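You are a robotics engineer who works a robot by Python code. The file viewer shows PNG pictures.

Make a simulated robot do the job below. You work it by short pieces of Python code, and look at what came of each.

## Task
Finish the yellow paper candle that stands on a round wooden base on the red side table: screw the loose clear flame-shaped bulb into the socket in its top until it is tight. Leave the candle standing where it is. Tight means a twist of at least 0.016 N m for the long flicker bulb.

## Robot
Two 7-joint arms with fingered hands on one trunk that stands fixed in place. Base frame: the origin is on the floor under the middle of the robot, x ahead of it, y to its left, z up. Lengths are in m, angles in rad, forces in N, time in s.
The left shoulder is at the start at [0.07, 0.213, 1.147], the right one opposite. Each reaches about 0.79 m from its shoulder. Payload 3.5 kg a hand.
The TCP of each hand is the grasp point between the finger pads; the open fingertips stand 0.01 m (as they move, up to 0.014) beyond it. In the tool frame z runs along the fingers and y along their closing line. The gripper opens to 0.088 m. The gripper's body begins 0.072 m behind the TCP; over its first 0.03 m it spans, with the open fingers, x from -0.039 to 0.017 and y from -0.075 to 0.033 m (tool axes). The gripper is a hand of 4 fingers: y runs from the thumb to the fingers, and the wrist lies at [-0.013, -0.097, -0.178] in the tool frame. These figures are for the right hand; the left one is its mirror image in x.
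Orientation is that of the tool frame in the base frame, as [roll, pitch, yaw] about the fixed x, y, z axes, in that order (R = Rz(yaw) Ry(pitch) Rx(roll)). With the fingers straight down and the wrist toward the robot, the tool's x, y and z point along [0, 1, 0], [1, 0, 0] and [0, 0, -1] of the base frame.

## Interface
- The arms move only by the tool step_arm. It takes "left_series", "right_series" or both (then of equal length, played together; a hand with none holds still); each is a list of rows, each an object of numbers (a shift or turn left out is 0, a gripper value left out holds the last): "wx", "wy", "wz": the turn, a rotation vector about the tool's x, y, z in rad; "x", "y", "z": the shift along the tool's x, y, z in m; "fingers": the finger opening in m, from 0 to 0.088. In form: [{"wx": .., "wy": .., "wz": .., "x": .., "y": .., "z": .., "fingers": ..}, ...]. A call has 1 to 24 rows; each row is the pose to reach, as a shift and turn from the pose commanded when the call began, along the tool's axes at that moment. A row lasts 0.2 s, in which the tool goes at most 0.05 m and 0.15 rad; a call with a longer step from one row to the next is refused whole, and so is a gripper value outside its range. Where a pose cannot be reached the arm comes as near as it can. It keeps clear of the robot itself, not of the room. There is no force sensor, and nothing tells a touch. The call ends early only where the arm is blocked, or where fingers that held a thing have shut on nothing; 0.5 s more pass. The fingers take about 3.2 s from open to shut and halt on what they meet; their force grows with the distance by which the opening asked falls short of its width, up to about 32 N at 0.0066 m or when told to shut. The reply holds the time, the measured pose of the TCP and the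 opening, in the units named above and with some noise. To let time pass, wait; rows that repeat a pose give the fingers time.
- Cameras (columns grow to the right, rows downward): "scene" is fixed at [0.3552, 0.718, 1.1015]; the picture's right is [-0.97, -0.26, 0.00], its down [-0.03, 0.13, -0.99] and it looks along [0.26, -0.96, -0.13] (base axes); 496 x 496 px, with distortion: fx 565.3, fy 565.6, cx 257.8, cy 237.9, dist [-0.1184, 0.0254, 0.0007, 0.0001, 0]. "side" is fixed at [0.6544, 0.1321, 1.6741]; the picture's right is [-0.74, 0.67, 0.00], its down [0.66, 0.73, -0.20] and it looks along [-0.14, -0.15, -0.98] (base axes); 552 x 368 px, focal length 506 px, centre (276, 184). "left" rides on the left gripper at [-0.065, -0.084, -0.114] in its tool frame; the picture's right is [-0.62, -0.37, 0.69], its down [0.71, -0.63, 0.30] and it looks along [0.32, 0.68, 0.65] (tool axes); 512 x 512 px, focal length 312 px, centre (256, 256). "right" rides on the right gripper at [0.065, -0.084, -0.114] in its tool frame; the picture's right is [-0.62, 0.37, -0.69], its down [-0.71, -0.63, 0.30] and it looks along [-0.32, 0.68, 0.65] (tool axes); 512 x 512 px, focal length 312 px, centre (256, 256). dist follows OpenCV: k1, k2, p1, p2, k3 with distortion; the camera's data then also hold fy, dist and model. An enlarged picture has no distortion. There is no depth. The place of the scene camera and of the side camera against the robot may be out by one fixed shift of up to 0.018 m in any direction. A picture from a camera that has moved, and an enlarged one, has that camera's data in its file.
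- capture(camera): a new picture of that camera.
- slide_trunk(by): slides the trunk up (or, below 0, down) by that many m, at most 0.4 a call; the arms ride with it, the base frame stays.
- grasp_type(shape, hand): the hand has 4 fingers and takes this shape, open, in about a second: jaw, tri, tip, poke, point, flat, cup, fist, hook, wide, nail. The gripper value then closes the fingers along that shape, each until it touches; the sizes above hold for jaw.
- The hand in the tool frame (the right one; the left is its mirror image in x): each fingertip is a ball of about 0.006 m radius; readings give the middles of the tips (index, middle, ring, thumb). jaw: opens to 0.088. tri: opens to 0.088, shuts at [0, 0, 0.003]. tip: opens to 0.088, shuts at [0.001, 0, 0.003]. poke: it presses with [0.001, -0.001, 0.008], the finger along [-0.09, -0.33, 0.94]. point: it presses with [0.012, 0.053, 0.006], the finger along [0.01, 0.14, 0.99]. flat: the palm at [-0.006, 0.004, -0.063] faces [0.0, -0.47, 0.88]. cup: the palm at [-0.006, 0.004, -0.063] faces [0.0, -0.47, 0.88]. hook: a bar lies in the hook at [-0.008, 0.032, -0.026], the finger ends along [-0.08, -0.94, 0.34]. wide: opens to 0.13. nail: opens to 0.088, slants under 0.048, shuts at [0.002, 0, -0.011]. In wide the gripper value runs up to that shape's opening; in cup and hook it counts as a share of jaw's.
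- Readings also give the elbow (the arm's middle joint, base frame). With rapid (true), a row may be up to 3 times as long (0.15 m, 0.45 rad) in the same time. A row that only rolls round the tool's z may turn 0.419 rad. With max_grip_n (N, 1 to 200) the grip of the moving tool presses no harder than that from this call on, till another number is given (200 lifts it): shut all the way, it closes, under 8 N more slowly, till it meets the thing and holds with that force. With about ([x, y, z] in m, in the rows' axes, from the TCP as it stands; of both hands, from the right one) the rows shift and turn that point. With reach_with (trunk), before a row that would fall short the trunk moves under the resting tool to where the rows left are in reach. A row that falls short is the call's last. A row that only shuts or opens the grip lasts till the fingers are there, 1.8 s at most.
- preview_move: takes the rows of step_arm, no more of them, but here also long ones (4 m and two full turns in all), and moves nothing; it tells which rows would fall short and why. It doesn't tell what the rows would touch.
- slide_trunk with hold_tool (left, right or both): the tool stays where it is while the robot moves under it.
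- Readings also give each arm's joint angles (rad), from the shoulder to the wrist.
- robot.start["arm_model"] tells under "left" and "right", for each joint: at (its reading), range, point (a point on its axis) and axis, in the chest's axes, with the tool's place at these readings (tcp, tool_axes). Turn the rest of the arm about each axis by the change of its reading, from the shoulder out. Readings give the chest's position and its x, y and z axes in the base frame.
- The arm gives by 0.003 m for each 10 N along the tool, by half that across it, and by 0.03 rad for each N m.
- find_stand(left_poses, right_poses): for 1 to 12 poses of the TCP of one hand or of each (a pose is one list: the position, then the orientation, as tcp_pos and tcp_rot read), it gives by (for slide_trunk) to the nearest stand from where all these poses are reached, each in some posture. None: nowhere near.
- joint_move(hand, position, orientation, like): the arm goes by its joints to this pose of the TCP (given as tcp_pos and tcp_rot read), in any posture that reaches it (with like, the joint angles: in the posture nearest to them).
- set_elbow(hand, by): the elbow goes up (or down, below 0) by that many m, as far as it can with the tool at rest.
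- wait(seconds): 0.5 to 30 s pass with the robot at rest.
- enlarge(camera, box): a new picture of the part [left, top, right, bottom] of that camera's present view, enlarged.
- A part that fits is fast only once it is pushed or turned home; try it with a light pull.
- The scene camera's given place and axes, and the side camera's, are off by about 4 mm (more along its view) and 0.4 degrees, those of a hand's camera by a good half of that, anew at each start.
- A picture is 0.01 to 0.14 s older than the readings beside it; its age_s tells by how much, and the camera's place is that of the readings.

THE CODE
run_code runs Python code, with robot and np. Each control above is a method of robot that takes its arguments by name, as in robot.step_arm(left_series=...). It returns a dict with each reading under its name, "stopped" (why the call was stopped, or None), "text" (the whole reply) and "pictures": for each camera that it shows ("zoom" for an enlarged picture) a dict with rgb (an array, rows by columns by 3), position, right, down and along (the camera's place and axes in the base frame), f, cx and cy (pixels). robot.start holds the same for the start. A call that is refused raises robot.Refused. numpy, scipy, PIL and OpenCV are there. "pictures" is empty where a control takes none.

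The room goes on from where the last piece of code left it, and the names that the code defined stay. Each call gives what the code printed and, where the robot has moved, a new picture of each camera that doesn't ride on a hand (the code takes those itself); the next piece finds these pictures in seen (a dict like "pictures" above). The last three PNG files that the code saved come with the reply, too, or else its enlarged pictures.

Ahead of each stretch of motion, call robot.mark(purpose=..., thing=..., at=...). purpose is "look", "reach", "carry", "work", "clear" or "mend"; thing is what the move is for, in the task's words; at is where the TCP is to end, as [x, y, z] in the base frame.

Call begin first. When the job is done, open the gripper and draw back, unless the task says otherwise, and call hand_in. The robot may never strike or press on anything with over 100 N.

Request:
begin()

```text
The code runs in /workdir/runs/start0.
time_s: 0.0
left_tcp_pos: [0.4855, 0.2443, 1.1523]
left_tcp_rot: [-3.14, 0.0, 1.573]
left_grip_width: 0.0876
left_shape: jaw
left_fingertips: [[-0.0048, 0.0487, 0.0019], [0.0091, 0.0498, 0.0034], [0.0225, 0.0497, 0.0001], [-0.0004, -0.0499, 0.0016]]
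left_joint angles: [2.726, 0.791, 0.944, 1.915, 1.22, -0.244, -0.515]
left_elbow: [0.1739, 0.4033, 1.3452]
right_tcp_pos: [0.532, -0.1767, 1.0617]
right_tcp_rot: [-3.139, 0.0, 1.573]
right_grip_width: 0.0874
right_shape: jaw
right_fingertips: [[0.0053, 0.0495, 0.0018], [-0.009, 0.0497, 0.0031], [-0.0236, 0.0499, -0.0004], [-0.0004, -0.0493, 0.0008]]
right_joint angles: [2.67, 0.387, 0.531, 1.941, 0.646, -0.127, -0.187]
right_elbow: [0.2226, -0.3111, 1.3838]
trunk travel left (down, up): [-0.71, 0.13]
chest position: [0.0041, 0.0, 1.1469]
chest axes: [[1.0, 0.0004, -0.0027], [-0.0004, 1.0, -0.0004], [0.0027, 0.0004, 1.0]]
at 0 s; pictures: scene, side
```

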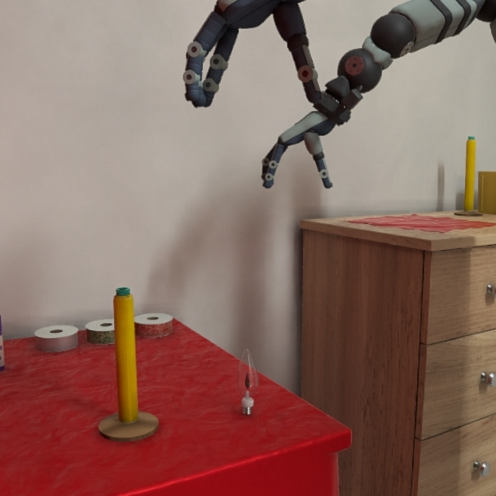

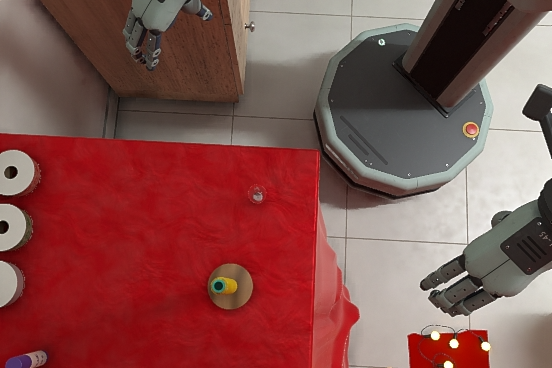

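```python
from PIL import Image
import json
S=robot.start
print(S.keys())
for k,p in S['pictures'].items():
    print(k,{a:(b if a!='rgb' else b.shape) for a,b in p.items()})
print(S['arm_model'])
def save(p,name):
    Image.fromarray(np.asarray(p['rgb']).astype(np.uint8)).save(name)
def meta(p): return {a:(b if a!='rgb' else b.shape) for a,b in p.items()}
z1=robot.enlarge(camera='scene',box=[208,342,288,422])['pictures']['zoom']; print(meta(z1))
z2=robot.enlarge(camera='scene',box=[83,272,163,352])['pictures']['zoom']; print(meta(z2))
z3=robot.enlarge(camera='side',box=[228,165,288,225])['pictures']['zoom']; print(meta(z3))
save(z1,'z1.png');save(z2,'z2.png');save(z3,'z3.png')
```

```text
dict_keys(['stopped', 'text', 'time_s', 'left_tcp_pos', 'left_tcp_rot', 'left_grip_width', 'left_shape', 'left_fingertips', 'left_joint angles', 'left_elbow', 'right_tcp_pos', 'right_tcp_rot', 'right_grip_width', 'right_shape', 'right_fingertips', 'right_joint angles', 'right_elbow', 'trunk travel left (down, up)', 'chest position', 'chest axes', 'pictures', 'arm_model'])
scene {'position': array([0.3552, 0.718 , 1.1015]), 'right': array([-0.9658, -0.2593,  0.    ]), 'down': array([-0.0349,  0.1299, -0.9909]), 'along': array([ 0.257 , -0.957 , -0.1345]), 'f': 565.3, 'cx': 257.8, 'cy': 237.9, 'fy': 565.6, 'dist': array([-1.184e-01,  2.540e-02,  7.000e-04,  1.000e-04,  0.000e+00]), 'model': 'radial', 'age_s': 0.034, 'rgb': (496, 496, 3)}
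right {'position': array([ 0.4494, -0.1133,  1.1747]), 'right': array([ 0.3693, -0.6195,  0.6927]), 'down': array([-0.6289, -0.7154, -0.3045]), 'along': array([ 0.6841, -0.3233, -0.6538]), 'f': 311.8, 'cx': 256.0, 'cy': 256.0, 'age_s': 0.049, 'rgb': (512, 512, 3)}
left {'position': array([0.4024, 0.1798, 1.266 ]), 'right': array([-0.3676, -0.6218, -0.6915]), 'down': array([-0.6319,  0.7126, -0.3047]), 'along': array([ 0.6823,  0.3249, -0.6549]), 'f': 311.8, 'cx': 256.0, 'cy': 256.0, 'age_s': 0.033, 'rgb': (512, 512, 3)}
side {'position': array([0.6544, 0.1321, 1.6741]), 'right': array([-0.7405,  0.6721,  0.    ]), 'down': array([ 0.6582,  0.7252, -0.2021]), 'along': array([-0.1358, -0.1496, -0.9794]), 'f': 505.5, 'cx': 276.0, 'cy': 184.0, 'age_s': 0.055, 'rgb': (368, 552, 3)}
{'left': {'at': [2.72551, 0.79133, 0.94422, 1.91515, 1.21946, -0.24522, -0.51417], 'range': [[-1.15192, 2.96706], [-0.40143, 2.56563], [-2.56563, 2.56563], [0.03491, 2.51327], [-1.46608, 1.46608], [-2.00713, 2.00713], [-3.00197, 3.00197]], 'point': [[0.0669, 0.1449, 0.0004], [0.0669, 0.2124, 0.0004], [0.0918, 0.2754, 0.0574], [0.1724, 0.4058, 0.1989], [0.3267, 0.2476, 0.232], [0.3814, 0.2563, 0.1854], [0.4147, 0.2563, 0.1417]], 'axis': [[0.0, -1.0, -0.0004], [-0.9158, -0.0002, 0.4017], [-0.2823, -0.7111, -0.644], [0.5743, 0.4124, -0.7071], [0.5251, 0.4771, 0.7047], [0.3919, -0.8706, 0.2974], [-0.6054, -0.0007, 0.7959]], 'slides': [False, False, False, False, False, False, False], 'tcp': [0.479, 0.2438, 0.008], 'tool_axes': [[-0.0005, 1.0, 0.0005], [1.0, 0.0005, 0.0045], [0.0045, 0.0005, -1.0]]}, 'right': {'at': [2.6707, 0.38799, 0.52971, 1.94063, 0.6456, -0.12758, -0.18623], 'range': [[-1.15192, 2.96706], [-0.40143, 2.56563], [-2.56563, 2.56563], [0.03491, 2.51327], [-1.46608, 1.46608], [-2.00713, 2.00713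], [-3.00197, 3.00197]], 'point': [[0.0669, -0.1459, 0.0003], [0.0669, -0.2134, 0.0003], [0.1038, -0.2469, 0.0734], [0.2149, -0.3116, 0.2377], [0.3785, -0.1899, 0.1463], [0.4292, -0.1915, 0.0947], [0.4625, -0.1915, 0.0509]], 'axis': [[0.0, -1.0, -0.0004], [0.8924, 0.0002, -0.4512], [0.4176, -0.3787, 0.8259], [-0.3037, 0.7986, 0.5197], [-0.699, 0.1839, -0.6911], [-0.1469, -0.9827, -0.1129], [0.6053, 0.001, -0.796]], 'slides': [False, False, False, False, False, False, False], 'tcp': [0.5268, -0.1787, -0.0827], 'tool_axes': [[-0.0005, 1.0, 0.0008], [1.0, 0.0005, 0.0044], [0.0044, 0.0008, -1.0]]}}
{'position': array([0.3552, 0.718 , 1.1015]), 'right': array([-0.9658, -0.2593,  0.    ]), 'down': array([-0.0349,  0.1299, -0.9909]), 'along': array([ 0.257 , -0.957 , -0.1345]), 'f': 3418.7, 'cx': 308.1, 'cy': -631.4, 'age_s': 0.034, 'rgb': (496, 496, 3)}
{'position': array([0.3552, 0.718 , 1.1015]), 'right': array([-0.9658, -0.2593,  0.    ]), 'down': array([-0.0349,  0.1299, -0.9909]), 'along': array([ 0.257 , -0.957 , -0.1345]), 'f': 3400.7, 'cx': 1068.4, 'cy': -203.4, 'age_s': 0.034, 'rgb': (496, 496, 3)}
{'position': array([0.6544, 0.1321, 1.6741]), 'right': array([-0.7405,  0.6721,  0.    ]), 'down': array([ 0.6582,  0.7252, -0.2021]), 'along': array([-0.1358, -0.1496, -0.9794]), 'f': 3100.6, 'cx': 386.4, 'cy': 116.5, 'age_s': 0.055, 'rgb': (368, 552, 3)}
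at 0 s; pictures: z1.png, z2.png, z3.png
```

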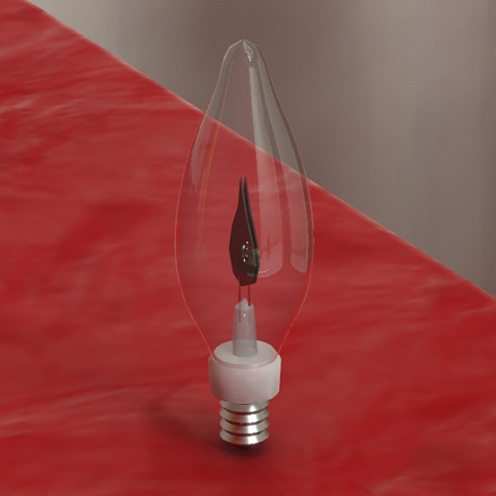

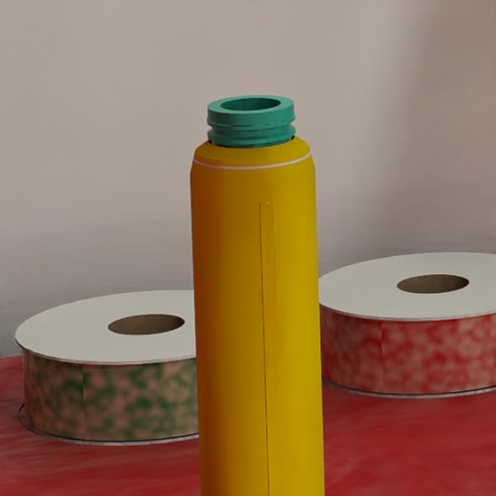

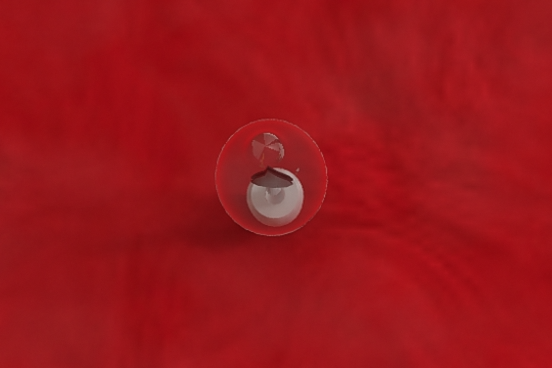

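```python
z4=robot.enlarge(camera='side',box=[195,255,265,315])['pictures']['zoom']; print(meta(z4))
save(z4,'z4.png')
save(S['pictures']['left'],'l.png');save(S['pictures']['right'],'r.png')
```

```text
{'position': array([0.6544, 0.1321, 1.6741]), 'right': array([-0.7405,  0.6721,  0.    ]), 'down': array([ 0.6582,  0.7252, -0.2021]), 'along': array([-0.1358, -0.1496, -0.9794]), 'f': 3100.6, 'cx': 558.1, 'cy': -435.5, 'age_s': 0.055, 'rgb': (368, 552, 3)}
at 0 s; pictures: z4.png, l.png, r.png
```

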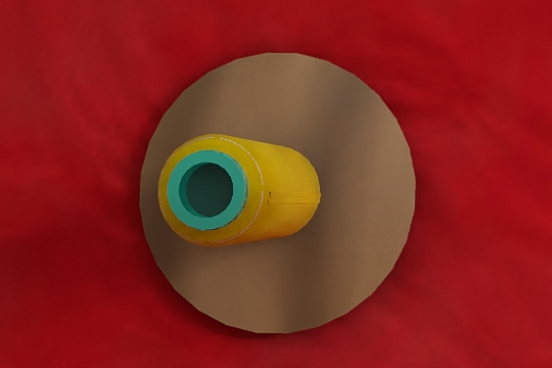

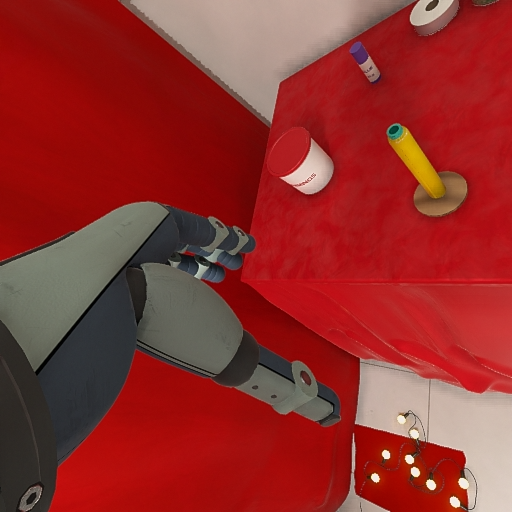

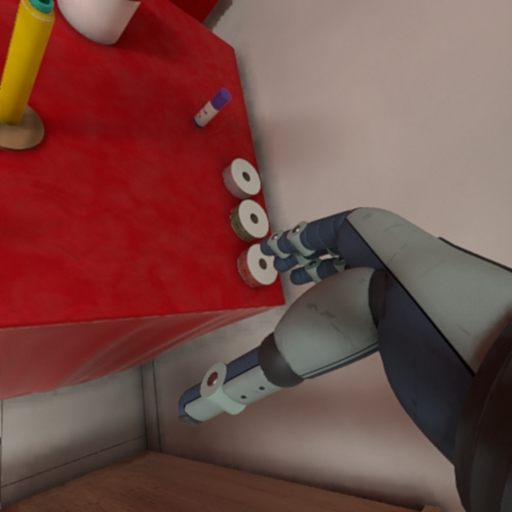

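```python
def ray(p,u,v):
    d=np.array(p['along'])+np.array(p['right'])*(u-p['cx'])/p['f']+np.array(p['down'])*(v-p['cy'])/p.get('fy',p['f'])
    return np.array(p['position']),d/np.linalg.norm(d)
def tri(rs):
    A=np.zeros((3,3));b=np.zeros(3)
    for o,d in rs:
        M=np.eye(3)-np.outer(d,d);A+=M;b+=M@o
    x=np.linalg.solve(A,b)
    return x,[np.round((np.eye(3)-np.outer(d,d))@(o-x),4) for o,d in rs]
def proj(p,X):
    d=np.array(X)-p['position'];z=d@p['along']
    return np.array([p['cx']+p['f']*(d@p['right'])/z,p['cy']+p.get('fy',p['f'])*(d@p['down'])/z])
np.set_printoptions(precision=4,suppress=True,linewidth=150)
print('socket',tri([ray(z2,250.5,104),ray(z4,207,190)]))
print('bulb tip',tri([ray(z1,244,41),ray(z3,267,147)]))
print('collar top',tri([ray(z1,245,353),ray(z3,275,195)]))
z5=robot.enlarge(camera='left',box=[355,90,441,176])['pictures']['zoom']; print(meta(z5))
z6=robot.enlarge(camera='right',box=[0,0,86,86])['pictures']['zoom']; print(meta(z6))
z7=robot.enlarge(camera='scene',box=[86,380,170,464])['pictures']['zoom']; print(meta(z7))
save(z5,'z5.png');save(z6,'z6.png');save(z7,'z7.png')
```

```text
socket (array([0.7114, 0.0741, 0.938 ]), [array([-0.0013, -0.0007, -0.    ]), array([0.0013, 0.0007, 0.    ])])
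bulb tip (array([ 0.5677, -0.0111,  0.8419]), [array([-0.0012, -0.0004,  0.0002]), array([ 0.0012,  0.0004, -0.0002])])
collar top (array([ 0.5678, -0.0117,  0.7662]), [array([-0.0013, -0.0005,  0.0002]), array([ 0.0013,  0.0005, -0.0002])])
{'position': array([0.4024, 0.1798, 1.266 ]), 'right': array([-0.3676, -0.6218, -0.6915]), 'down': array([-0.6319,  0.7126, -0.3047]), 'along': array([ 0.6823,  0.3249, -0.6549]), 'f': 1856.4, 'cx': -589.4, 'cy': 988.3, 'age_s': 0.033, 'rgb': (512, 512, 3)}
{'position': array([ 0.4494, -0.1133,  1.1747]), 'right': array([ 0.3693, -0.6195,  0.6927]), 'down': array([-0.6289, -0.7154, -0.3045]), 'along': array([ 0.6841, -0.3233, -0.6538]), 'f': 1856.4, 'cx': 1524.1, 'cy': 1524.1, 'age_s': 0.049, 'rgb': (512, 512, 3)}
{'position': array([0.3552, 0.718 , 1.1015]), 'right': array([-0.9658, -0.2593,  0.    ]), 'down': array([-0.0349,  0.1299, -0.9909]), 'along': array([ 0.257 , -0.957 , -0.1345]), 'f': 3138.8, 'cx': 985.6, 'cy': -796.3, 'age_s': 0.034, 'rgb': (496, 496, 3)}
at 0 s; pictures: z5.png, z6.png, z7.png
```

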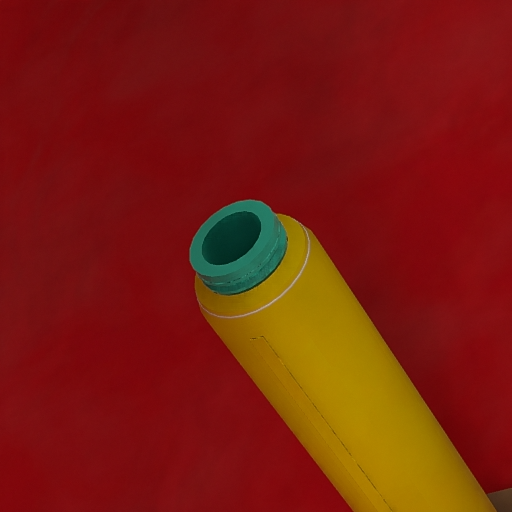

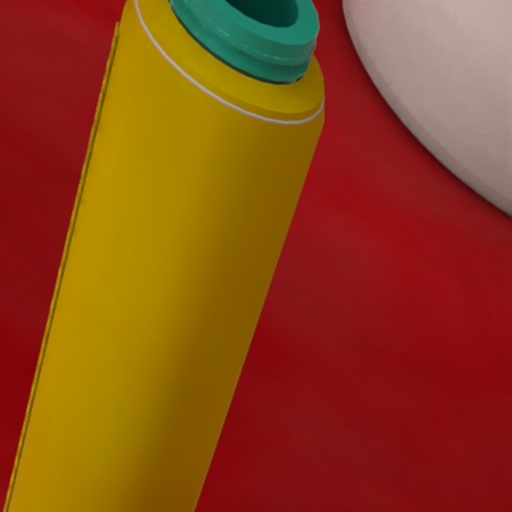

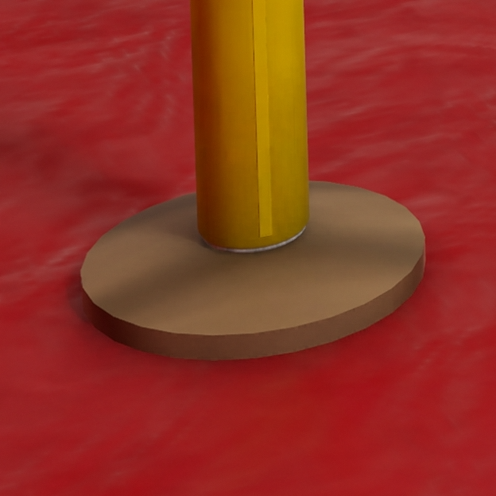

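```python
print('socket hands',tri([ray(z5,232,238),ray(z6,249,-6)]))
print('base fixed',tri([ray(z7,253,258),ray(z4,277,193)]))
pl=S['pictures']['left'];pr=S['pictures']['right']
print('base hands',tri([ray(pl,440,193),ray(pr,12,125)]))
print(proj(z5,[0.7114,0.0741,0.938]),proj(z6,[0.7114,0.0741,0.938]))
z8=robot.enlarge(camera='scene',box=[250,110,340,200])['pictures']['zoom']; print(meta(z8))
z9=robot.enlarge(camera='side',box=[110,0,230,80])['pictures']['zoom']; print(meta(z9))
z10=robot.enlarge(camera='scene',box=[170,0,370,150])['pictures']['zoom']; print(meta(z10))
from scipy.spatial.transform import Rotation as Rot
import cv2
def Rm(r,h): return Rot.from_euler('xyz',r[h+'_tcp_rot']).as_matrix()
def tips(r,h): return np.array(r[h+'_tcp_pos'])+np.array(r[h+'_fingertips'])@Rm(r,h).T
def over(p,pts,name,rad=0.006):
    im=np.ascontiguousarray(np.asarray(p['rgb']).astype(np.uint8))
    for X in pts:
        uv=proj(p,X);z=(np.array(X)-p['position'])@p['along']
        cv2.circle(im,(int(round(uv[0])),int(round(uv[1]))),max(1,int(round(p['f']*rad/z))),(0,255,0),1)
    Image.fromarray(im).save(name)
over(z8,tips(S,'right'),'a.png');over(z9,tips(S,'right'),'b.png');over(z10,tips(S,'left'),'c.png')
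```

```text
socket hands (array([0.718 , 0.0828, 0.9254]), [array([-0.0003,  0.    , -0.0003]), array([ 0.0003, -0.    ,  0.0003])])
base fixed (array([0.7121, 0.0739, 0.7483]), [array([-0.0011, -0.0006, -0.    ]), array([0.0011, 0.0006, 0.    ])])
base hands (array([0.7231, 0.0796, 0.728 ]), [array([-0.0015,  0.0001, -0.0009]), array([ 0.0015, -0.0001,  0.0009])])
[259.5707 178.7565] [279.4952 -15.6171]
{'position': array([0.3552, 0.718 , 1.1015]), 'right': array([-0.9658, -0.2593,  0.    ]), 'down': array([-0.0349,  0.1299, -0.9909]), 'along': array([ 0.257 , -0.957 , -0.1345]), 'f': 3075.8, 'cx': 43.5, 'cy': 702.0, 'age_s': 0.034, 'rgb': (496, 496, 3)}
{'position': array([0.6544, 0.1321, 1.6741]), 'right': array([-0.7405,  0.6721,  0.    ]), 'down': array([ 0.6582,  0.7252, -0.2021]), 'along': array([-0.1358, -0.1496, -0.9794]), 'f': 2325.5, 'cx': 763.6, 'cy': 846.4, 'age_s': 0.055, 'rgb': (368, 552, 3)}
{'position': array([0.3552, 0.718 , 1.1015]), 'right': array([-0.9658, -0.2593,  0.    ]), 'down': array([-0.0349,  0.1299, -0.9909]), 'along': array([ 0.257 , -0.957 , -0.1345]), 'f': 1366.3, 'cx': 217.5, 'cy': 649.6, 'age_s': 0.034, 'rgb': (496, 496, 3)}
at 0 s; pictures: a.png, b.png, c.png
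```

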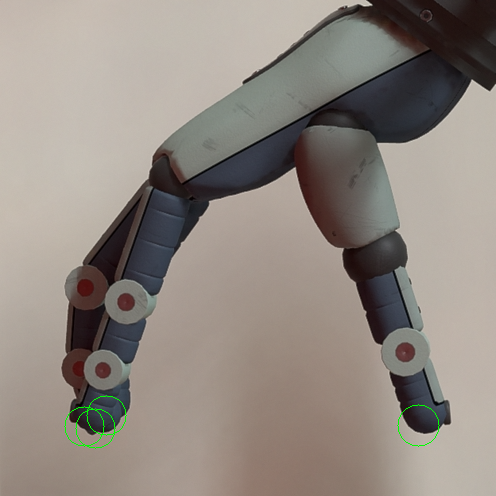

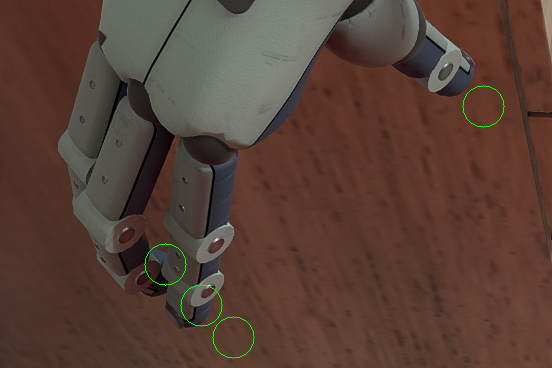

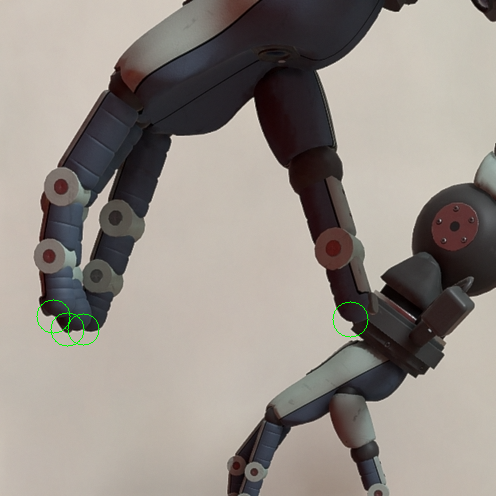

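```python
def zoom(cam,box):
    return robot.enlarge(camera=cam,box=[float(b) for b in box])['pictures']['zoom']
def tile(ps,name):
    H=max(np.asarray(p['rgb']).shape[0] for p in ps)
    ims=[np.pad(np.asarray(p['rgb']).astype(np.uint8),((0,H-np.asarray(p['rgb']).shape[0]),(0,0),(0,0))) for p in ps]
    Image.fromarray(np.hstack(ims)).save(name)
za=zoom('scene',[28,262,180,414])
zb=zoom('side',[0,140,180,260])
zc=zoom('right',[185,150,325,290])
zd=zoom('left',[340,0,470,130])
ze=zoom('side',[0,308,90,368])
zf=zoom('right',[170,65,256,151])
save(za,'a.png');save(zb,'b.png');save(zc,'c.png')
```

```text
at 0 s; pictures: a.png, b.png, c.png
```

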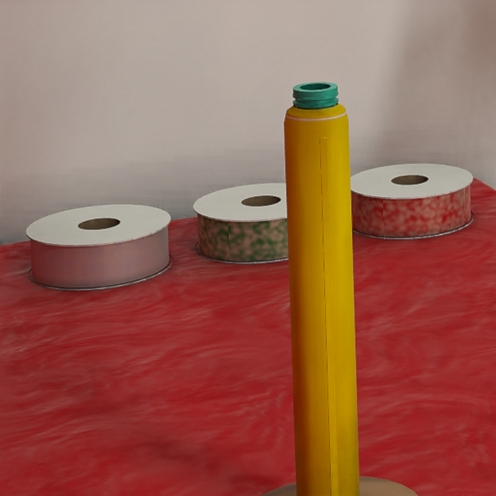

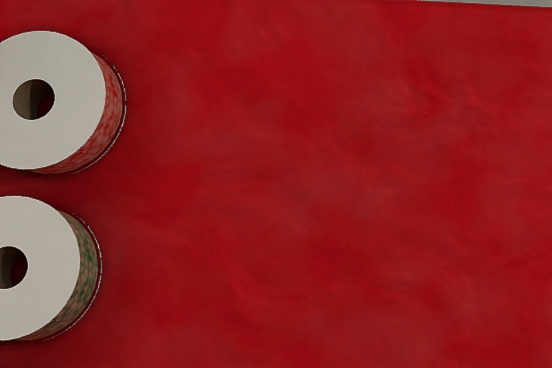

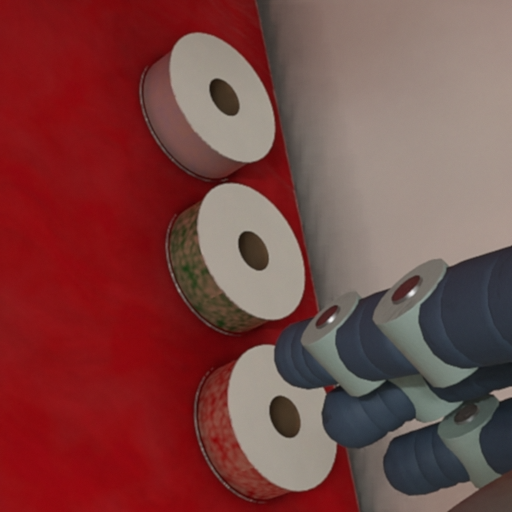

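```python
save(zd,'d.png');save(ze,'e.png');save(zf,'f.png')
```

```text
at 0 s; pictures: d.png, e.png, f.png
```

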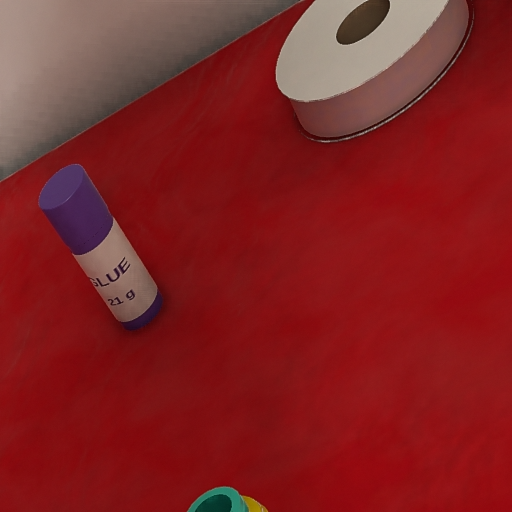

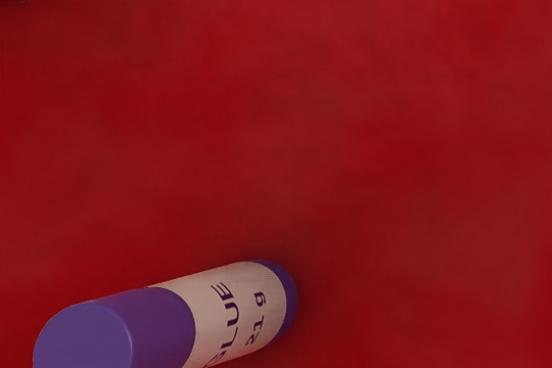

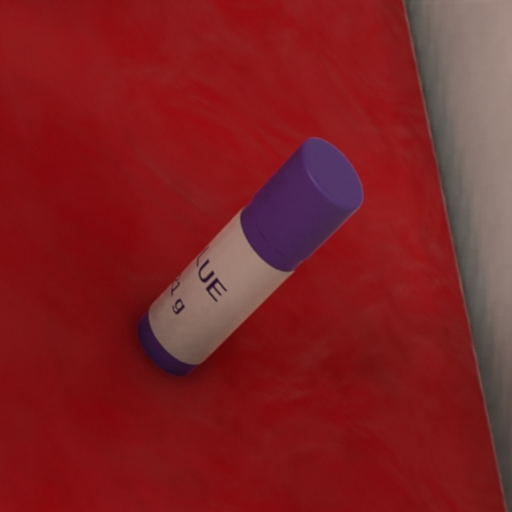

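```python
zl=zoom('left',[140,200,380,440]); zr=zoom('right',[132,200,372,440])
over(zl,tips(S,'left'),'a.png');over(zr,tips(S,'right'),'b.png')
print([proj(zl,t) for t in tips(S,'left')]);print([proj(zr,t) for t in tips(S,'right')])
zs=zoom('side',[405,240,525,320]); over(zs,tips(S,'left'),'c.png')
```

```text
[array([227.1993, 100.0118]), array([200.0552, 134.3329]), array([164.2328, 163.8168]), array([402.3719, 453.6611])]
[array([282.8874,  95.7263]), array([310.5158, 133.1545]), array([349.8386, 164.86  ]), array([112.8198, 454.9888])]
at 0 s; pictures: a.png, b.png, c.png
```

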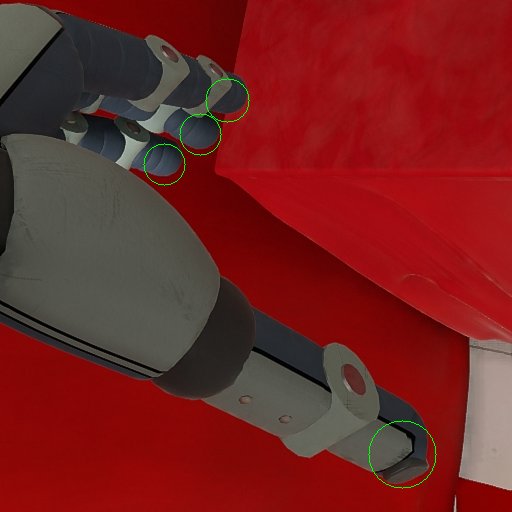

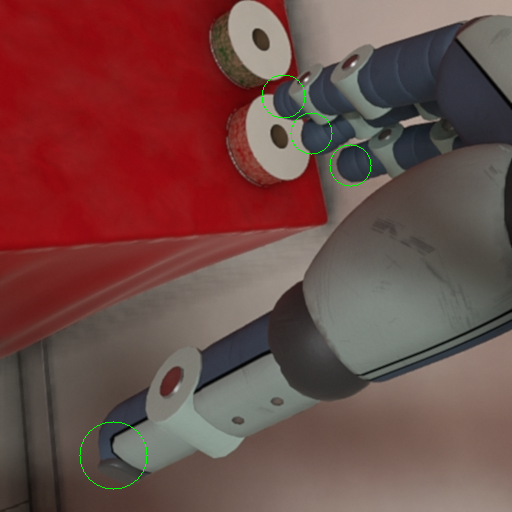

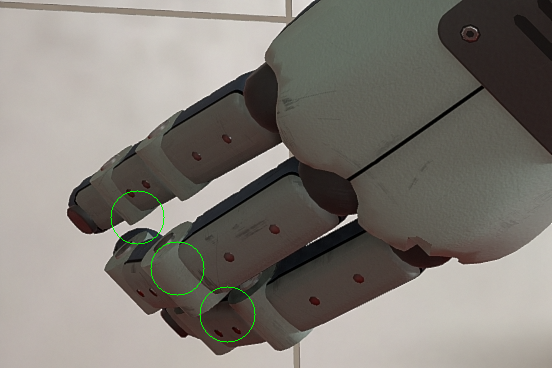

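```python
from scipy.optimize import least_squares
cams=['scene','side','left','right']
def corr(p,cam,C):
    t,w=C[cam]
    A=np.array([p['right'],p['down'],p['along']]).T
    q=dict(p)
    A2=A@Rot.from_rotvec(w).as_matrix()
    q['position']=np.array(p['position'])+A@t+(C['shift'] if cam in('scene','side') else 0)
    q['right'],q['down'],q['along']=A2.T
    return q
tl=tips(S,'left');tr=tips(S,'right')
known=[('scene',z8,tr[3],(420,411),3),('scene',z8,tr[0],(109,404),3),('side',z9,tr[3],(452,77),5),('side',z9,tr[0],(190,307),4),
('scene',z10,tl[3],(358,316),4),('scene',z10,tl[2],(91,316),4),('side',zs,tl[0],(94,204),5),('side',zs,tl[1],(134,254),5),
('left',zl,tl[0],(229,94),3),('left',zl,tl[1],(200,131),3),('left',zl,tl[2],(163,159),3),('left',zl,tl[3],(398,445),6),
('right',zr,tr[0],(293,100),3),('right',zr,tr[1],(319,135),3),('right',zr,tr[2],(355,164),3),('right',zr,tr[3],(127,443),6)]
obs=[('scene',z2,'sock',(250.5,104),1.5),('side',z4,'sock',(207,190),1.5),('left',z5,'sock',(232,238),3),('right',z6,'sock',(249,-6),8),
('scene',z7,'base',(253,257),3),('side',z4,'base',(277,193),2),('left',pl,'base',(440.5,193),1.5),
('scene',z1,'btip',(244,41),2),('side',z3,'btip',(267,147),2),('scene',z1,'bcol',(245,353),2),('side',z3,'bcol',(275,195),2),
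('scene',za,'s1',(99,224),1),('scene',za,'s2',(261,201),1),('scene',za,'s3',(409.5,180),1),
('side',zb,'s3',(33.5,99.5),1),('side',zb,'s2',(7,267.5),1.5),
('right',zc,'s1',(224.5,97),2),('right',zc,'s2',(253.5,250.5),2),('right',zc,'s3',(285,416.5),2),('left',zd,'s1',(363,20),2),
('left',zd,'gl',(61.5,187),2.5),('side',ze,'gl',(83,353),4),('right',zf,'gl',(333,173),3)]
def bundle(obs,known,verbose=True):
    names=sorted({o[2] for o in obs})
    X0=[tri([ray(o[1],*o[3]) for o in obs if o[2]==n])[0] for n in names]
    def unpack(x):
        C={'shift':x[:3]}
        for i,c in enumerate(cams): C[c]=(x[3+6*i:6+6*i],x[6+6*i:9+6*i])
        return C,{n:x[27+3*i:30+3*i] for i,n in enumerate(names)}
    def res(x):
        C,P=unpack(x);r=[C['shift']/0.01]
        for c in cams:
            k=1 if c in('scene','side') else .6
            r+= [C[c][0]/(k*np.array([.003,.003,.005])),C[c][1]/(k*0.005)]
        for c,p,X,uv,s in known: r.append((proj(corr(p,c,C),X)-uv)/s)
        for c,p,n,uv,s in obs: r.append((proj(corr(p,c,C),P[n])-uv)/s)
        r.append((P['sock']-P['base'])[:2]/0.0005);r.append((P['btip']-P['bcol'])[:2]/0.0005)
        return np.concatenate(r)
    sol=least_squares(res,np.concatenate([np.zeros(27)]+X0),x_scale=0.01)
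    C,P=unpack(sol.x);sd=np.sqrt(np.diag(np.linalg.inv(sol.jac.T@sol.jac)));Cs,Ps=unpack(sd)
    if verbose:
        print(sol.cost,C)
        for n in names: print(n,P[n],Ps[n])
        print(np.round(sol.fun[27:],1))
    return C,P
C,P=bundle(obs,known)
# profile of bulb
def zat(p,uv,xy):
    o,d=ray(p,*uv);t=((np.array(xy)-o[:2])@d[:2])/(d[:2]@d[:2]);X=o+t*d
    return X[2],(X-p['position'])@p['along']/p['f']
q=corr(z1,'scene',C);bxy=(P['btip']+P['bcol'])[:2]/2
for n,uv,w in [('tip',(244,41),0),('widest',(244.5,238),139),('collar top',(245,353),66),('collar bot',(245,388),70),('cap bot',(245,436),50),('contact',(245,448),20)]:
    z,s=zat(q,uv,bxy);print(n,round(z,4),round(w*s,4))
q=corr(z2,'scene',C)
for n,uv,w in [('rim',(250.5,104),86),('hole',(250.5,104),60),('paper top',(252,158),122)]:
    z,s=zat(q,uv,P['sock'][:2]);print(n,round(z,4),round(w*s*0.97,4))
```

```text
49.15071407973347 {'shift': array([-0.0018,  0.0097, -0.0029]), 'scene': (array([-0.0034,  0.0005, -0.0042]), array([-0.0018, -0.0001, -0.0055])), 'side': (array([ 0.0012, -0.0031,  0.0017]), array([-0.0053,  0.0007, -0.0053])), 'left': (array([0.0003, 0.001 , 0.0002]), array([-0.0019, -0.0021,  0.0006])), 'right': (array([-0.0017, -0.0011, -0.0071]), array([-0.0023, -0.0047,  0.0009]))}
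base [0.7105 0.087  0.7426] [0.0009 0.0008 0.0017]
bcol [0.5664 0.0009 0.7611] [0.0007 0.0009 0.0014]
btip [0.5665 0.001  0.837 ] [0.0007 0.0009 0.0012]
gl [ 1.0382 -0.0429  0.8327] [0.0021 0.0012 0.002 ]
s1 [ 1.0174 -0.1928  0.763 ] [0.0022 0.0017 0.0019]
s2 [ 0.9455 -0.2639  0.7632] [0.0017 0.0016 0.0018]
s3 [ 0.8742 -0.3355  0.7633] [0.0015 0.0017 0.0018]
sock [0.7104 0.0868 0.9322] [0.0008 0.0006 0.001 ]
[ 2.9 -0.5 -3.3  1.7  0.  -0.4  2.1 -0.   0.5 -0.8 -5.  -1.9  0.3 -1.7  0.3 -1.4 -0.6  0.4  0.1 -0.5  0.5  0.1  0.7  0.3 -0.6 -0.4 -0.5 -0.   0.2
  0.5  1.2 -0.5  1.6  0.6 -1.   1.4 -0.2 -0.4 -0.5 -1.8  0.2 -0.  -0.2 -0.6 -0.7  0.8  0.2  0.  -0.1 -0.1 -0.6  0.   0.4 -0.4 -0.3 -0.5 -0.2 -0.2
 -0.3 -0.2  0.2  0.1  0.1  0.1 -0.1  0.5 -0.2  0.5  0.1  0.5  0.4  0.5 -0.4 -0.3  0.3  0.1  0.   0.3 -0.3 -0.3  0.1  0.2]
tip 0.837 0.0
widest 0.7893 0.0324
collar top 0.7612 0.0154
collar bot 0.7526 0.0164
cap bot 0.7407 0.0117
contact 0.7377 0.0047
rim 0.9324 0.0179
hole 0.9324 0.0125
paper top 0.9205 0.0255
at 0 s; pictures: none, as the robot has not moved
```

```python
q=corr(z1,'scene',C)
im=cv2.resize(np.asarray(z1['rgb']).astype(np.uint8),None,fx=2,fy=2,interpolation=cv2.INTER_CUBIC)
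for z,r in [(0.762,.008),(0.77,.012),(0.776,.0148),(0.782,.016),(0.788,.0162),(0.794,.0158),(0.80,.015),(0.81,.0125),(0.82,.009),(0.83,.0055)]:
    pts=np.array([proj(q,[bxy[0]+r*np.cos(a),bxy[1]+r*np.sin(a),z]) for a in np.linspace(0,2*np.pi,60)])*2
    cv2.polylines(im,[np.round(pts).astype(np.int32)],True,(0,255,0),1)
Image.fromarray(im).save('a.png')
AM=S['arm_model']
def fk(h,qj,full=False):
    m=AM[h];R=np.eye(3);t=np.zeros(3);pts=[];axs=[]
    for i in range(7):
        a=np.array(m['axis'][i]);a/=np.linalg.norm(a);p=np.array(m['point'][i])
        pts.append(R@p+t);axs.append(R@a)
        Ri=Rot.from_rotvec(a*(qj[i]-m['at'][i])).as_matrix()
        t=t+R@(p-Ri@p);R=R@Ri
    out=(R@np.array(m['tcp'])+t,R@np.array(m['tool_axes']).T)
    return out+(np.array(pts),np.array(axs)) if full else out
def ik(h,p,R,q0,chest):
    lo,hi=np.array(AM[h]['range']).T;lo=lo+0.05;hi=hi-0.05
    qj=np.clip(np.array(q0,float),lo,hi);pt=np.array(p)-chest
    for it in range(120):
        x,Rx,pts,axs=fk(h,qj,True)
        e=np.r_[pt-x,0.2*Rot.from_matrix(R@Rx.T).as_rotvec()]
        if np.linalg.norm(e)<1e-4: break
        J=np.vstack([np.cross(axs,x-pts).T,0.2*axs.T])
        dq=J.T@np.linalg.solve(J@J.T+1e-4*np.eye(6),e)
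        act=((qj<=lo)&(dq<0))|((qj>=hi)&(dq>0))
        if act.any():
            J[:,act]=0;dq=J.T@np.linalg.solve(J@J.T+1e-4*np.eye(6),e)
        qj=np.clip(qj+dq*min(1,0.3/max(1e-9,abs(dq).max())),lo,hi)
    return qj,np.linalg.norm(e)
Rdown=np.array([[0,1,0],[1,0,0],[0,0,-1.]]).T
def Rz(a): return Rot.from_rotvec([0,0,a]).as_matrix()
def Rt(yaw,ty=0,tx=0): return Rz(np.radians(yaw))@Rdown@Rot.from_rotvec([0,np.radians(ty),0]).as_matrix()@Rot.from_rotvec([np.radians(tx),0,0]).as_matrix()
sock=P['sock'].copy()
import time
t0=time.time()
for cz in (1.147,1.08):
  for ty in (0,20,40):
    ok=[]
    for sgn in (1,-1):
        qj=S['left_joint angles'];y0=-11-ty*0.9
        for d in range(0,100,4):
            qj,e=ik('left',[sock[0],sock[1],0.972],Rt(y0+sgn*d,-ty),qj,np.array([0.004,0,cz]))
            if e>5e-4: break
            ok.append(y0+sgn*d)
    print(cz,ty,(min(ok),max(ok)) if ok else None)
print(Rt(0,-40),time.time()-t0)
```

```text
1.147 0 (-51.0, 25.0)
1.147 20 (-29.0, -13.0)
1.147 40 None
1.08 0 (-47.0, 25.0)
1.08 20 None
1.08 40 None
[[ 0.      1.      0.    ]
 [ 0.766   0.     -0.6428]
 [-0.6428  0.     -0.766 ]] 0.3248555660247803
at 0 s; pictures: a.png
```

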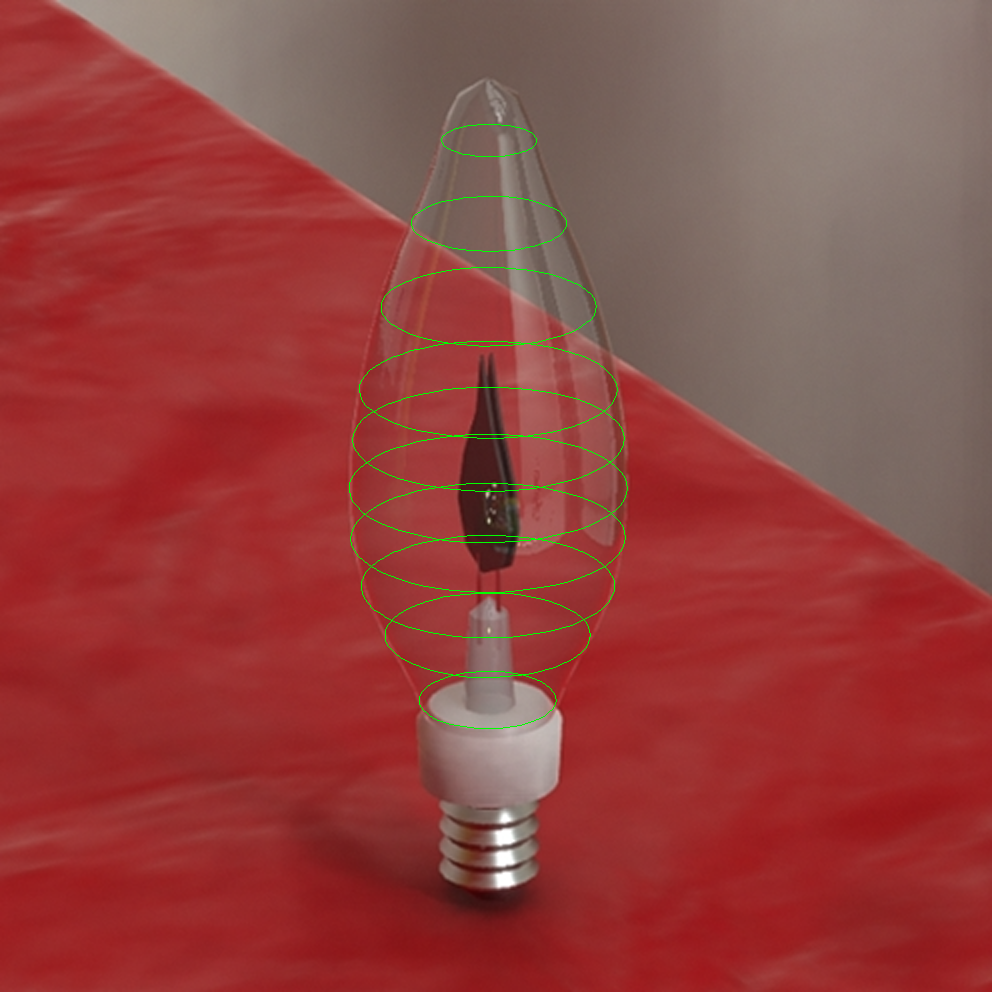

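```python
wl=np.array([0.013,-0.097,-0.178])
for cz in (1.147,1.10,1.05,1.0):
  for ty,tx in ((0,0),(15,0),(30,0),(45,0),(60,0),(90,0),(0,-15),(0,-30)):
    w=Rt(0,-ty,tx)@wl;y0=round((169-np.degrees(np.arctan2(w[1],w[0]))+180)%360-180)
    ok=[]
    for sgn in (1,-1):
        qj=S['left_joint angles']
        for d in range(0,100,2):
            qj,e=ik('left',[sock[0],sock[1],0.972],Rt(y0+sgn*d,-ty,tx),qj,np.array([0.004,0,cz]))
            if e>5e-4: break
            ok.append(y0+sgn*d)
    print(cz,ty,tx,round(np.hypot(*w[:2]),3),(min(ok),max(ok),max(ok)-min(ok)) if ok else None)
print('pick')
for cz in (1.147,1.10,1.05):
    for yaw in (-60,-30,0,25,45):
        qj,e=ik('left',[*bxy,0.79],Rt(yaw),S['left_joint angles'],np.array([0.004,0,cz]));print(cz,yaw,qj,round(e,4))
print('right')
wr=wl*[-1,1,1]
for cz in (1.147,1.10,1.05):
  for ty in (60,75,90):
   for zz in (0.80,0.84):
    w=Rt(0,ty)@wr;y0=round((205-np.degrees(np.arctan2(w[1],w[0]))+180)%360-180)
    qj,e=ik('right',[sock[0],sock[1],zz],Rt(y0,ty),S['right_joint angles'],np.array([0.004,0,cz]));print(cz,ty,zz,y0,qj,round(e,4),fk('right',qj,True)[2][3]+[0.004,0,cz])
```

```text
1.147 0 0 0.098 (-51, 27, 78)
1.147 15 0 0.113 (-34, 52, 86)
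1.147 30 0 0.14 (-23, 71, 94)
1.147 45 0 0.166 (-17, 103, 120)
1.147 60 0 0.188 (-12, 108, 120)
1.147 90 0 0.203 (-4, 104, 108)
1.147 0 -15 0.14 (-64, 32, 96)
1.147 0 -30 0.173 (-67, 53, 120)
1.1 0 0 0.098 (-51, 27, 78)
1.1 15 0 0.113 (-32, 52, 84)
1.1 30 0 0.14 (-23, 71, 94)
1.1 45 0 0.166 (-17, 89, 106)
1.1 60 0 0.188 (-14, 110, 124)
1.1 90 0 0.203 (-8, 108, 116)
1.1 0 -15 0.14 (-64, 32, 96)
1.1 0 -30 0.173 (-69, 55, 124)
1.05 0 0 0.098 (-45, 25, 70)
1.05 15 0 0.113 (-30, 48, 78)
1.05 30 0 0.14 (-21, 69, 90)
1.05 45 0 0.166 (-17, 85, 102)
1.05 60 0 0.188 (-14, 90, 104)
1.05 90 0 0.203 (-10, 112, 122)
1.05 0 -15 0.14 (-62, 30, 92)
1.05 0 -30 0.173 (-69, 55, 124)
1.0 0 0 0.098 (-37, 29, 66)
1.0 15 0 0.113 (-24, 46, 70)
1.0 30 0 0.14 (-19, 65, 84)
1.0 45 0 0.166 (-15, 79, 94)
1.0 60 0 0.188 (-14, 88, 102)
1.0 90 0 0.203 (-12, 112, 124)
1.0 0 -15 0.14 (-60, 28, 88)
1.0 0 -30 0.173 (-67, 53, 120)
pick
1.147 -60 [ 1.6346  0.2162  0.8565  1.2717  0.2548 -0.1599 -1.3594] 0.0
1.147 -30 [ 1.6782  0.1629  0.8603  1.4238  0.4323  0.2521 -0.815 ] 0.0
1.147 0 [ 1.7044 -0.0489  0.8371  1.3618  0.7917  0.367  -0.1138] 0.0
1.147 25 [ 1.6666 -0.2676  0.7939  1.1186  1.0762  0.1981  0.3434] 0.0
1.147 45 [ 1.3837 -0.3514  1.3176  0.5353  1.4161  0.567   0.1547] 0.0007
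1.1 -60 [ 1.7453  0.2508  0.8874  1.3606  0.3176 -0.1789 -1.3186] 0.0
1.1 -30 [ 1.7934  0.1894  0.8925  1.5061  0.5043  0.2137 -0.7609] 0.0
1.1 0 [ 1.8252 -0.0266  0.8734  1.4469  0.8497  0.3081 -0.0716] 0.0
1.1 25 [ 1.7969 -0.2421  0.8369  1.2206  1.1191  0.1394  0.3705] 0.0
1.1 45 [ 1.6272 -0.3514  0.9988  0.8141  1.4161  0.1518  0.4163] 0.0022
1.05 -60 [ 1.8553  0.2777  0.9217  1.4214  0.383  -0.2221 -1.2754] 0.0
1.05 -30 [ 1.9096  0.2109  0.9283  1.563   0.5749  0.1495 -0.7116] 0.0
1.05 0 [ 1.9469 -0.0049  0.9126  1.5072  0.9009  0.2277 -0.0465] 0.0
1.05 25 [ 1.9242 -0.2183  0.881   1.2899  1.1579  0.0636  0.3728] 0.0
1.05 45 [ 1.7983 -0.3514  0.94    0.9369  1.4161 -0.0184  0.4749] 0.0018
right
1.147 60 0.8 -34 [ 1.254  -0.2323  0.734   0.5028  0.0716  0.4172  0.4531] 0.0001 [ 0.3332 -0.1266  1.0396]
1.147 60 0.84 -34 [ 1.4229 -0.1604  0.7667  0.7645  0.1428  0.5045  0.5039] 0.0 [ 0.353  -0.1464  1.0851]
1.147 75 0.8 -36 [ 1.1104 -0.3414  0.2439  0.2712  0.0026  0.5071  1.0342] 0.0062 [ 0.3059 -0.108   1.0003]
1.147 75 0.84 -36 [ 1.2693 -0.1524  0.7455  0.6537 -0.1766  0.6217  0.4828] 0.0 [ 0.3406 -0.1492  1.0421]
1.147 90 0.8 -36 [ 1.1108 -0.3514  0.0512  0.3849 -0.0055  0.8002  1.3574] 0.0265 [ 0.3063 -0.1104  0.9993]
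1.147 90 0.84 -36 [ 1.1168 -0.3514  0.1036  0.2986 -0.0282  0.7224  1.3053] 0.0078 [ 0.3068 -0.109   1.0011]
1.1 60 0.8 -34 [ 1.4469 -0.1521  0.7719  0.7959  0.1555  0.5119  0.5126] 0.0 [ 0.3549 -0.1487  1.0449]
1.1 60 0.84 -34 [ 1.5718 -0.1155  0.7994  0.9378  0.2294  0.5323  0.5642] 0.0001 [ 0.3617 -0.1588  1.0813]
1.1 75 0.8 -36 [ 1.2984 -0.1385  0.7517  0.7016 -0.1671  0.6395  0.4845] 0.0 [ 0.3444 -0.1531  1.0028]
1.1 75 0.84 -36 [ 1.4398 -0.0799  0.7846  0.9054 -0.1004  0.7047  0.5093] 0.0 [ 0.3584 -0.1694  1.0426]
1.1 90 0.8 -36 [ 1.0736 -0.3514  0.1215  0.2005 -0.0496  0.6666  1.2667] 0.0012 [ 0.3001 -0.1085  0.9442]
1.1 90 0.84 -36 [ 1.221  -0.1391  0.7516  0.608  -0.4589  0.6873  0.4626] 0.0 [ 0.336  -0.1529  0.982 ]
1.05 60 0.8 -34 [ 1.6003 -0.1087  0.8059  0.965   0.2478  0.5324  0.5771] 0.0 [ 0.3625 -0.1606  1.0397]
1.05 60 0.84 -34 [ 1.7077 -0.087   0.8311  1.0523  0.3191  0.518   0.6273] 0.0 [ 0.3629 -0.1665  1.0717]
1.05 75 0.8 -36 [ 1.471  -0.0687  0.7928  0.9442 -0.0812  0.7143  0.5184] 0.0 [ 0.3605 -0.1725  1.0017]
1.05 75 0.84 -36 [ 1.5869 -0.0326  0.8259  1.0703  0.0037  0.7356  0.5645] 0.0001 [ 0.3655 -0.1825  1.0363]
1.05 90 0.8 -36 [ 1.2631 -0.1164  0.7599  0.6822 -0.4542  0.7149  0.452 ] 0.0 [ 0.342  -0.1593  0.943 ]
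1.05 90 0.84 -36 [ 1.4046 -0.0512  0.789   0.8981 -0.4114  0.7885  0.4431] 0.0 [ 0.3573 -0.1777  0.9824]
at 0 s; pictures: none, as the robot has not moved
```

```python
def read(n=1):
    rs=[robot.capture(camera='side') for _ in range(n)]
    return rs
r=read(1)[0];print(r.keys());print(r['text'])
CMD={h:(np.array(S[h+'_tcp_pos']),Rm(S,h)) for h in('left','right')}
def rows(h,poses):
    p0,R0=CMD[h];out=[]
    for p,R,f in poses:
        d=R0.T@(np.array(p)-p0);w=Rot.from_matrix(R0.T@R).as_rotvec()
        row=dict(x=float(d[0]),y=float(d[1]),z=float(d[2]),wx=float(w[0]),wy=float(w[1]),wz=float(w[2]))
        if f is not None: row['fingers']=float(f)
        out.append(row)
    return out
print(robot.preview_move(left_series=rows('left',[([*bxy,0.87],Rt(16),None),([*bxy,0.79],Rt(16),None),([*bxy,0.9],Rt(16),None),([sock[0],sock[1],1.0],Rt(20),None),([sock[0],sock[1],0.975],Rt(22),None),([sock[0],sock[1],0.975],Rt(-10),None),([sock[0],sock[1],0.972],Rt(-46),None)]))['text'])
print(robot.preview_move(right_series=rows('right',[([sock[0]-0.04,sock[1]-0.06,0.85],Rt(-34,60),None),([sock[0],sock[1],0.83],Rt(-34,60),None)]))['text'])
```

```text
dict_keys(['stopped', 'text', 'taken', 'pictures'])
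taken
every row is in reach
left fingertips at the last pose, as now bent (base frame): [[0.739, 0.048, 0.971], [0.75, 0.057, 0.97], [0.76, 0.066, 0.973], [0.674, 0.122, 0.972]]
every row is in reach
right fingertips at the last pose, as now bent (base frame): [[0.754, 0.061, 0.834], [0.751, 0.055, 0.821], [0.746, 0.047, 0.811], [0.67, 0.114, 0.83]]
at 0 s; pictures: scene, side
```

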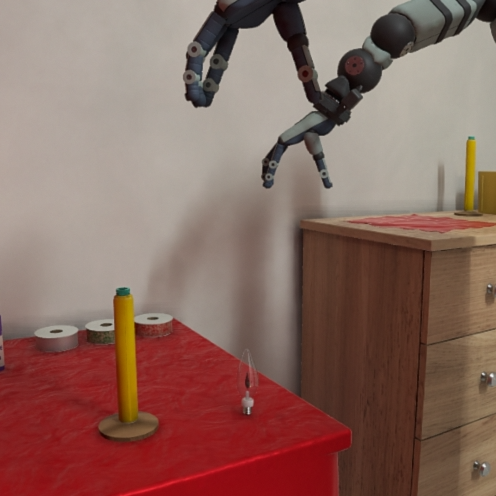

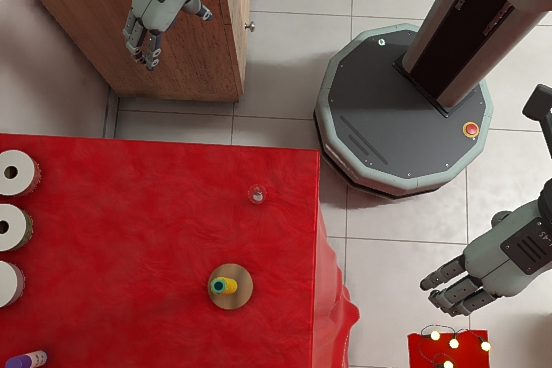

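```python
from scipy.spatial.transform import Slerp
LAST=S
def go(left=None,right=None,**kw):
    global LAST
    a={}
    if left: a['left_series']=rows('left',left)
    if right: a['right_series']=rows('right',right)
    r=robot.step_arm(**a,**kw);LAST=r
    for h,ps in(('left',left),('right',right)):
        if ps:
            CMD[h]=(np.array(ps[-1][0],float),ps[-1][1])
            print(h,'t',r['time_s'],'pos',r[h+'_tcp_pos'],'err',np.array(r[h+'_tcp_pos'])-CMD[h][0],'rot err',Rot.from_matrix(Rm(r,h)@CMD[h][1].T).as_rotvec(),'w',r[h+'_grip_width'])
    if r['stopped']: print('STOPPED',r['text'])
    return r
def ease(s): return s*s*(3-2*s)
def bez(pts,s):
    pts=[np.array(p,float) for p in pts]
    while len(pts)>1: pts=[a+(b-a)*s for a,b in zip(pts,pts[1:])]
    return pts[0]
def path(h,ctrl,R1,n,f0=None,f1=None,rot_end=1.0):
    p0,R0=CMD[h];sl=Slerp([0,1],Rot.from_matrix([R0,R1]))
    ss=np.linspace(0,1,200);pp=np.array([bez([p0]+list(ctrl),s) for s in ss]);L=np.r_[0,np.cumsum(np.linalg.norm(np.diff(pp,axis=0),axis=1))]
    out=[]
    for i in range(1,n+1):
        e=ease(i/n);s=np.interp(e*L[-1],L,ss) if L[-1]>1e-9 else e
        out.append((bez([p0]+list(ctrl),s),sl(ease(min(1,i/n/rot_end))).as_matrix(),f1))
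    return out
robot.mark(purpose='reach',thing='clear flame-shaped bulb',at=[float(bxy[0]),float(bxy[1]),0.79])
r=robot.grasp_type(shape='tri',hand='left');print(r['left_fingertips'],r['left_tcp_pos'],r['left_tcp_rot'])
r=go(left=path('left',[[*bxy,0.99],[*bxy,0.92],[*bxy,0.832]],Rt(16),16,f1=0.054,rot_end=0.8))
print(r['text'])
def zoomat(cam,X,half,r=None):
    p=robot.capture(camera=cam)['pictures'][cam];q=corr(p,cam,C)
    d=np.array(X)-q['position'];z=d@q['along'];x=d@q['right']/z;y=d@q['down']/z
    if 'dist' in p:
        r2=x*x+y*y;k=1+p['dist'][0]*r2+p['dist'][1]*r2*r2;x*=k;y*=k
    H,W=np.asarray(p['rgb']).shape[:2];hw=half*W/H
    u=np.clip(p['cx']+p['f']*x,hw,W-hw);v=np.clip(p['cy']+p['f']*y,half,H-half)
    return zoom(cam,[u-hw,v-half,u+hw,v+half])
def ringpts(c,rad,ax=(0,0,1)):
    ax=np.array(ax,float);ax/=np.linalg.norm(ax);u=np.cross(ax,[0,1,0]);u/=np.linalg.norm(u);v=np.cross(ax,u)
    return [np.array(c)+rad*(np.cos(a)*u+np.sin(a)*v) for a in np.linspace(0,2*np.pi,72)]
def draw(p,cam,name,balls=(),rings=(),k=1):
    q=corr(p,cam,C);im=np.ascontiguousarray(np.asarray(p['rgb']).astype(np.uint8))
    if k!=1: im=cv2.resize(im,None,fx=k,fy=k,interpolation=cv2.INTER_CUBIC)
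    for X in balls:
        uv=proj(q,X)*k;z=(np.array(X)-q['position'])@q['along']
        cv2.circle(im,(int(round(uv[0])),int(round(uv[1]))),max(1,int(round(k*q['f']*0.006/z))),(0,255,255),1)
    for rg in rings:
        cv2.polylines(im,[np.round(np.array([proj(q,X) for X in ringpts(*rg)])*k).astype(np.int32)],True,(0,255,0),1)
    Image.fromarray(im).save(name)
brings=[([*bxy,z],rr) for z,rr in[(0.837,0.0005),(0.787,0.0162),(0.7612,0.008),(0.7407,0.006)]]
y1=zoomat('scene',[*bxy,0.82],70);y2=zoomat('left',[*bxy,0.80],110)
draw(y1,'scene','a.png',tips(r,'left'),brings,2);draw(y2,'left','b.png',tips(r,'left'),brings,2)
```

```text
[[-0.0071, 0.0496, 0.0021], [0.007, 0.0496, 0.004], [0.0211, -0.0074, -0.0421], [-0.0004, -0.0499, 0.0016]] [0.4859, 0.2443, 1.1526] [-3.14, 0.0, 1.571]
left t 4.7 pos [0.5655, -0.0002, 0.832] err [-0.0009 -0.0012  0.    ] rot err [-0.0024  0.001  -0.0021] w 0.0556
time_s: 4.7
left_tcp_pos: [0.5655, -0.0002, 0.832]
left_tcp_rot: [-3.14, 0.002, 1.848]
left_grip_width: 0.0556
left_shape: tri
left_fingertips: [[-0.0071, 0.0334, 0.0048], [0.0071, 0.0326, 0.0026], [0.0207, -0.0056, -0.0466], [0.0005, -0.0335, 0.0036]]
left_joint angles: [1.822, -0.173, 0.834, 1.337, 1.014, 0.218, 0.262]
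left_elbow: [0.3551, 0.1424, 1.1968]
right_tcp_pos: [0.5323, -0.1803, 1.062]
right_tcp_rot: [-3.139, -0.001, 1.573]
right_grip_width: 0.0876
right_shape: jaw
right_fingertips: [[0.0053, 0.0495, 0.0018], [-0.009, 0.0497, 0.0031], [-0.0236, 0.0499, -0.0004], [-0.0004, -0.0493, 0.0008]]
right_joint angles: [2.674, 0.389, 0.531, 1.944, 0.646, -0.129, -0.185]
right_elbow: [0.2174, -0.3088, 1.3835]
left joints allow a turn about the tool's z of: [2.269, -0.524]
trunk travel left (down, up): [-0.71, 0.13]
chest position: [0.0046, -0.0007, 1.1476]
chest axes: [[1.0, 0.0, -0.0034], [0.0, 1.0, 0.0009], [0.0034, -0.0009, 1.0]]
at 5 s; pictures: scene, side, a.png, b.png
```

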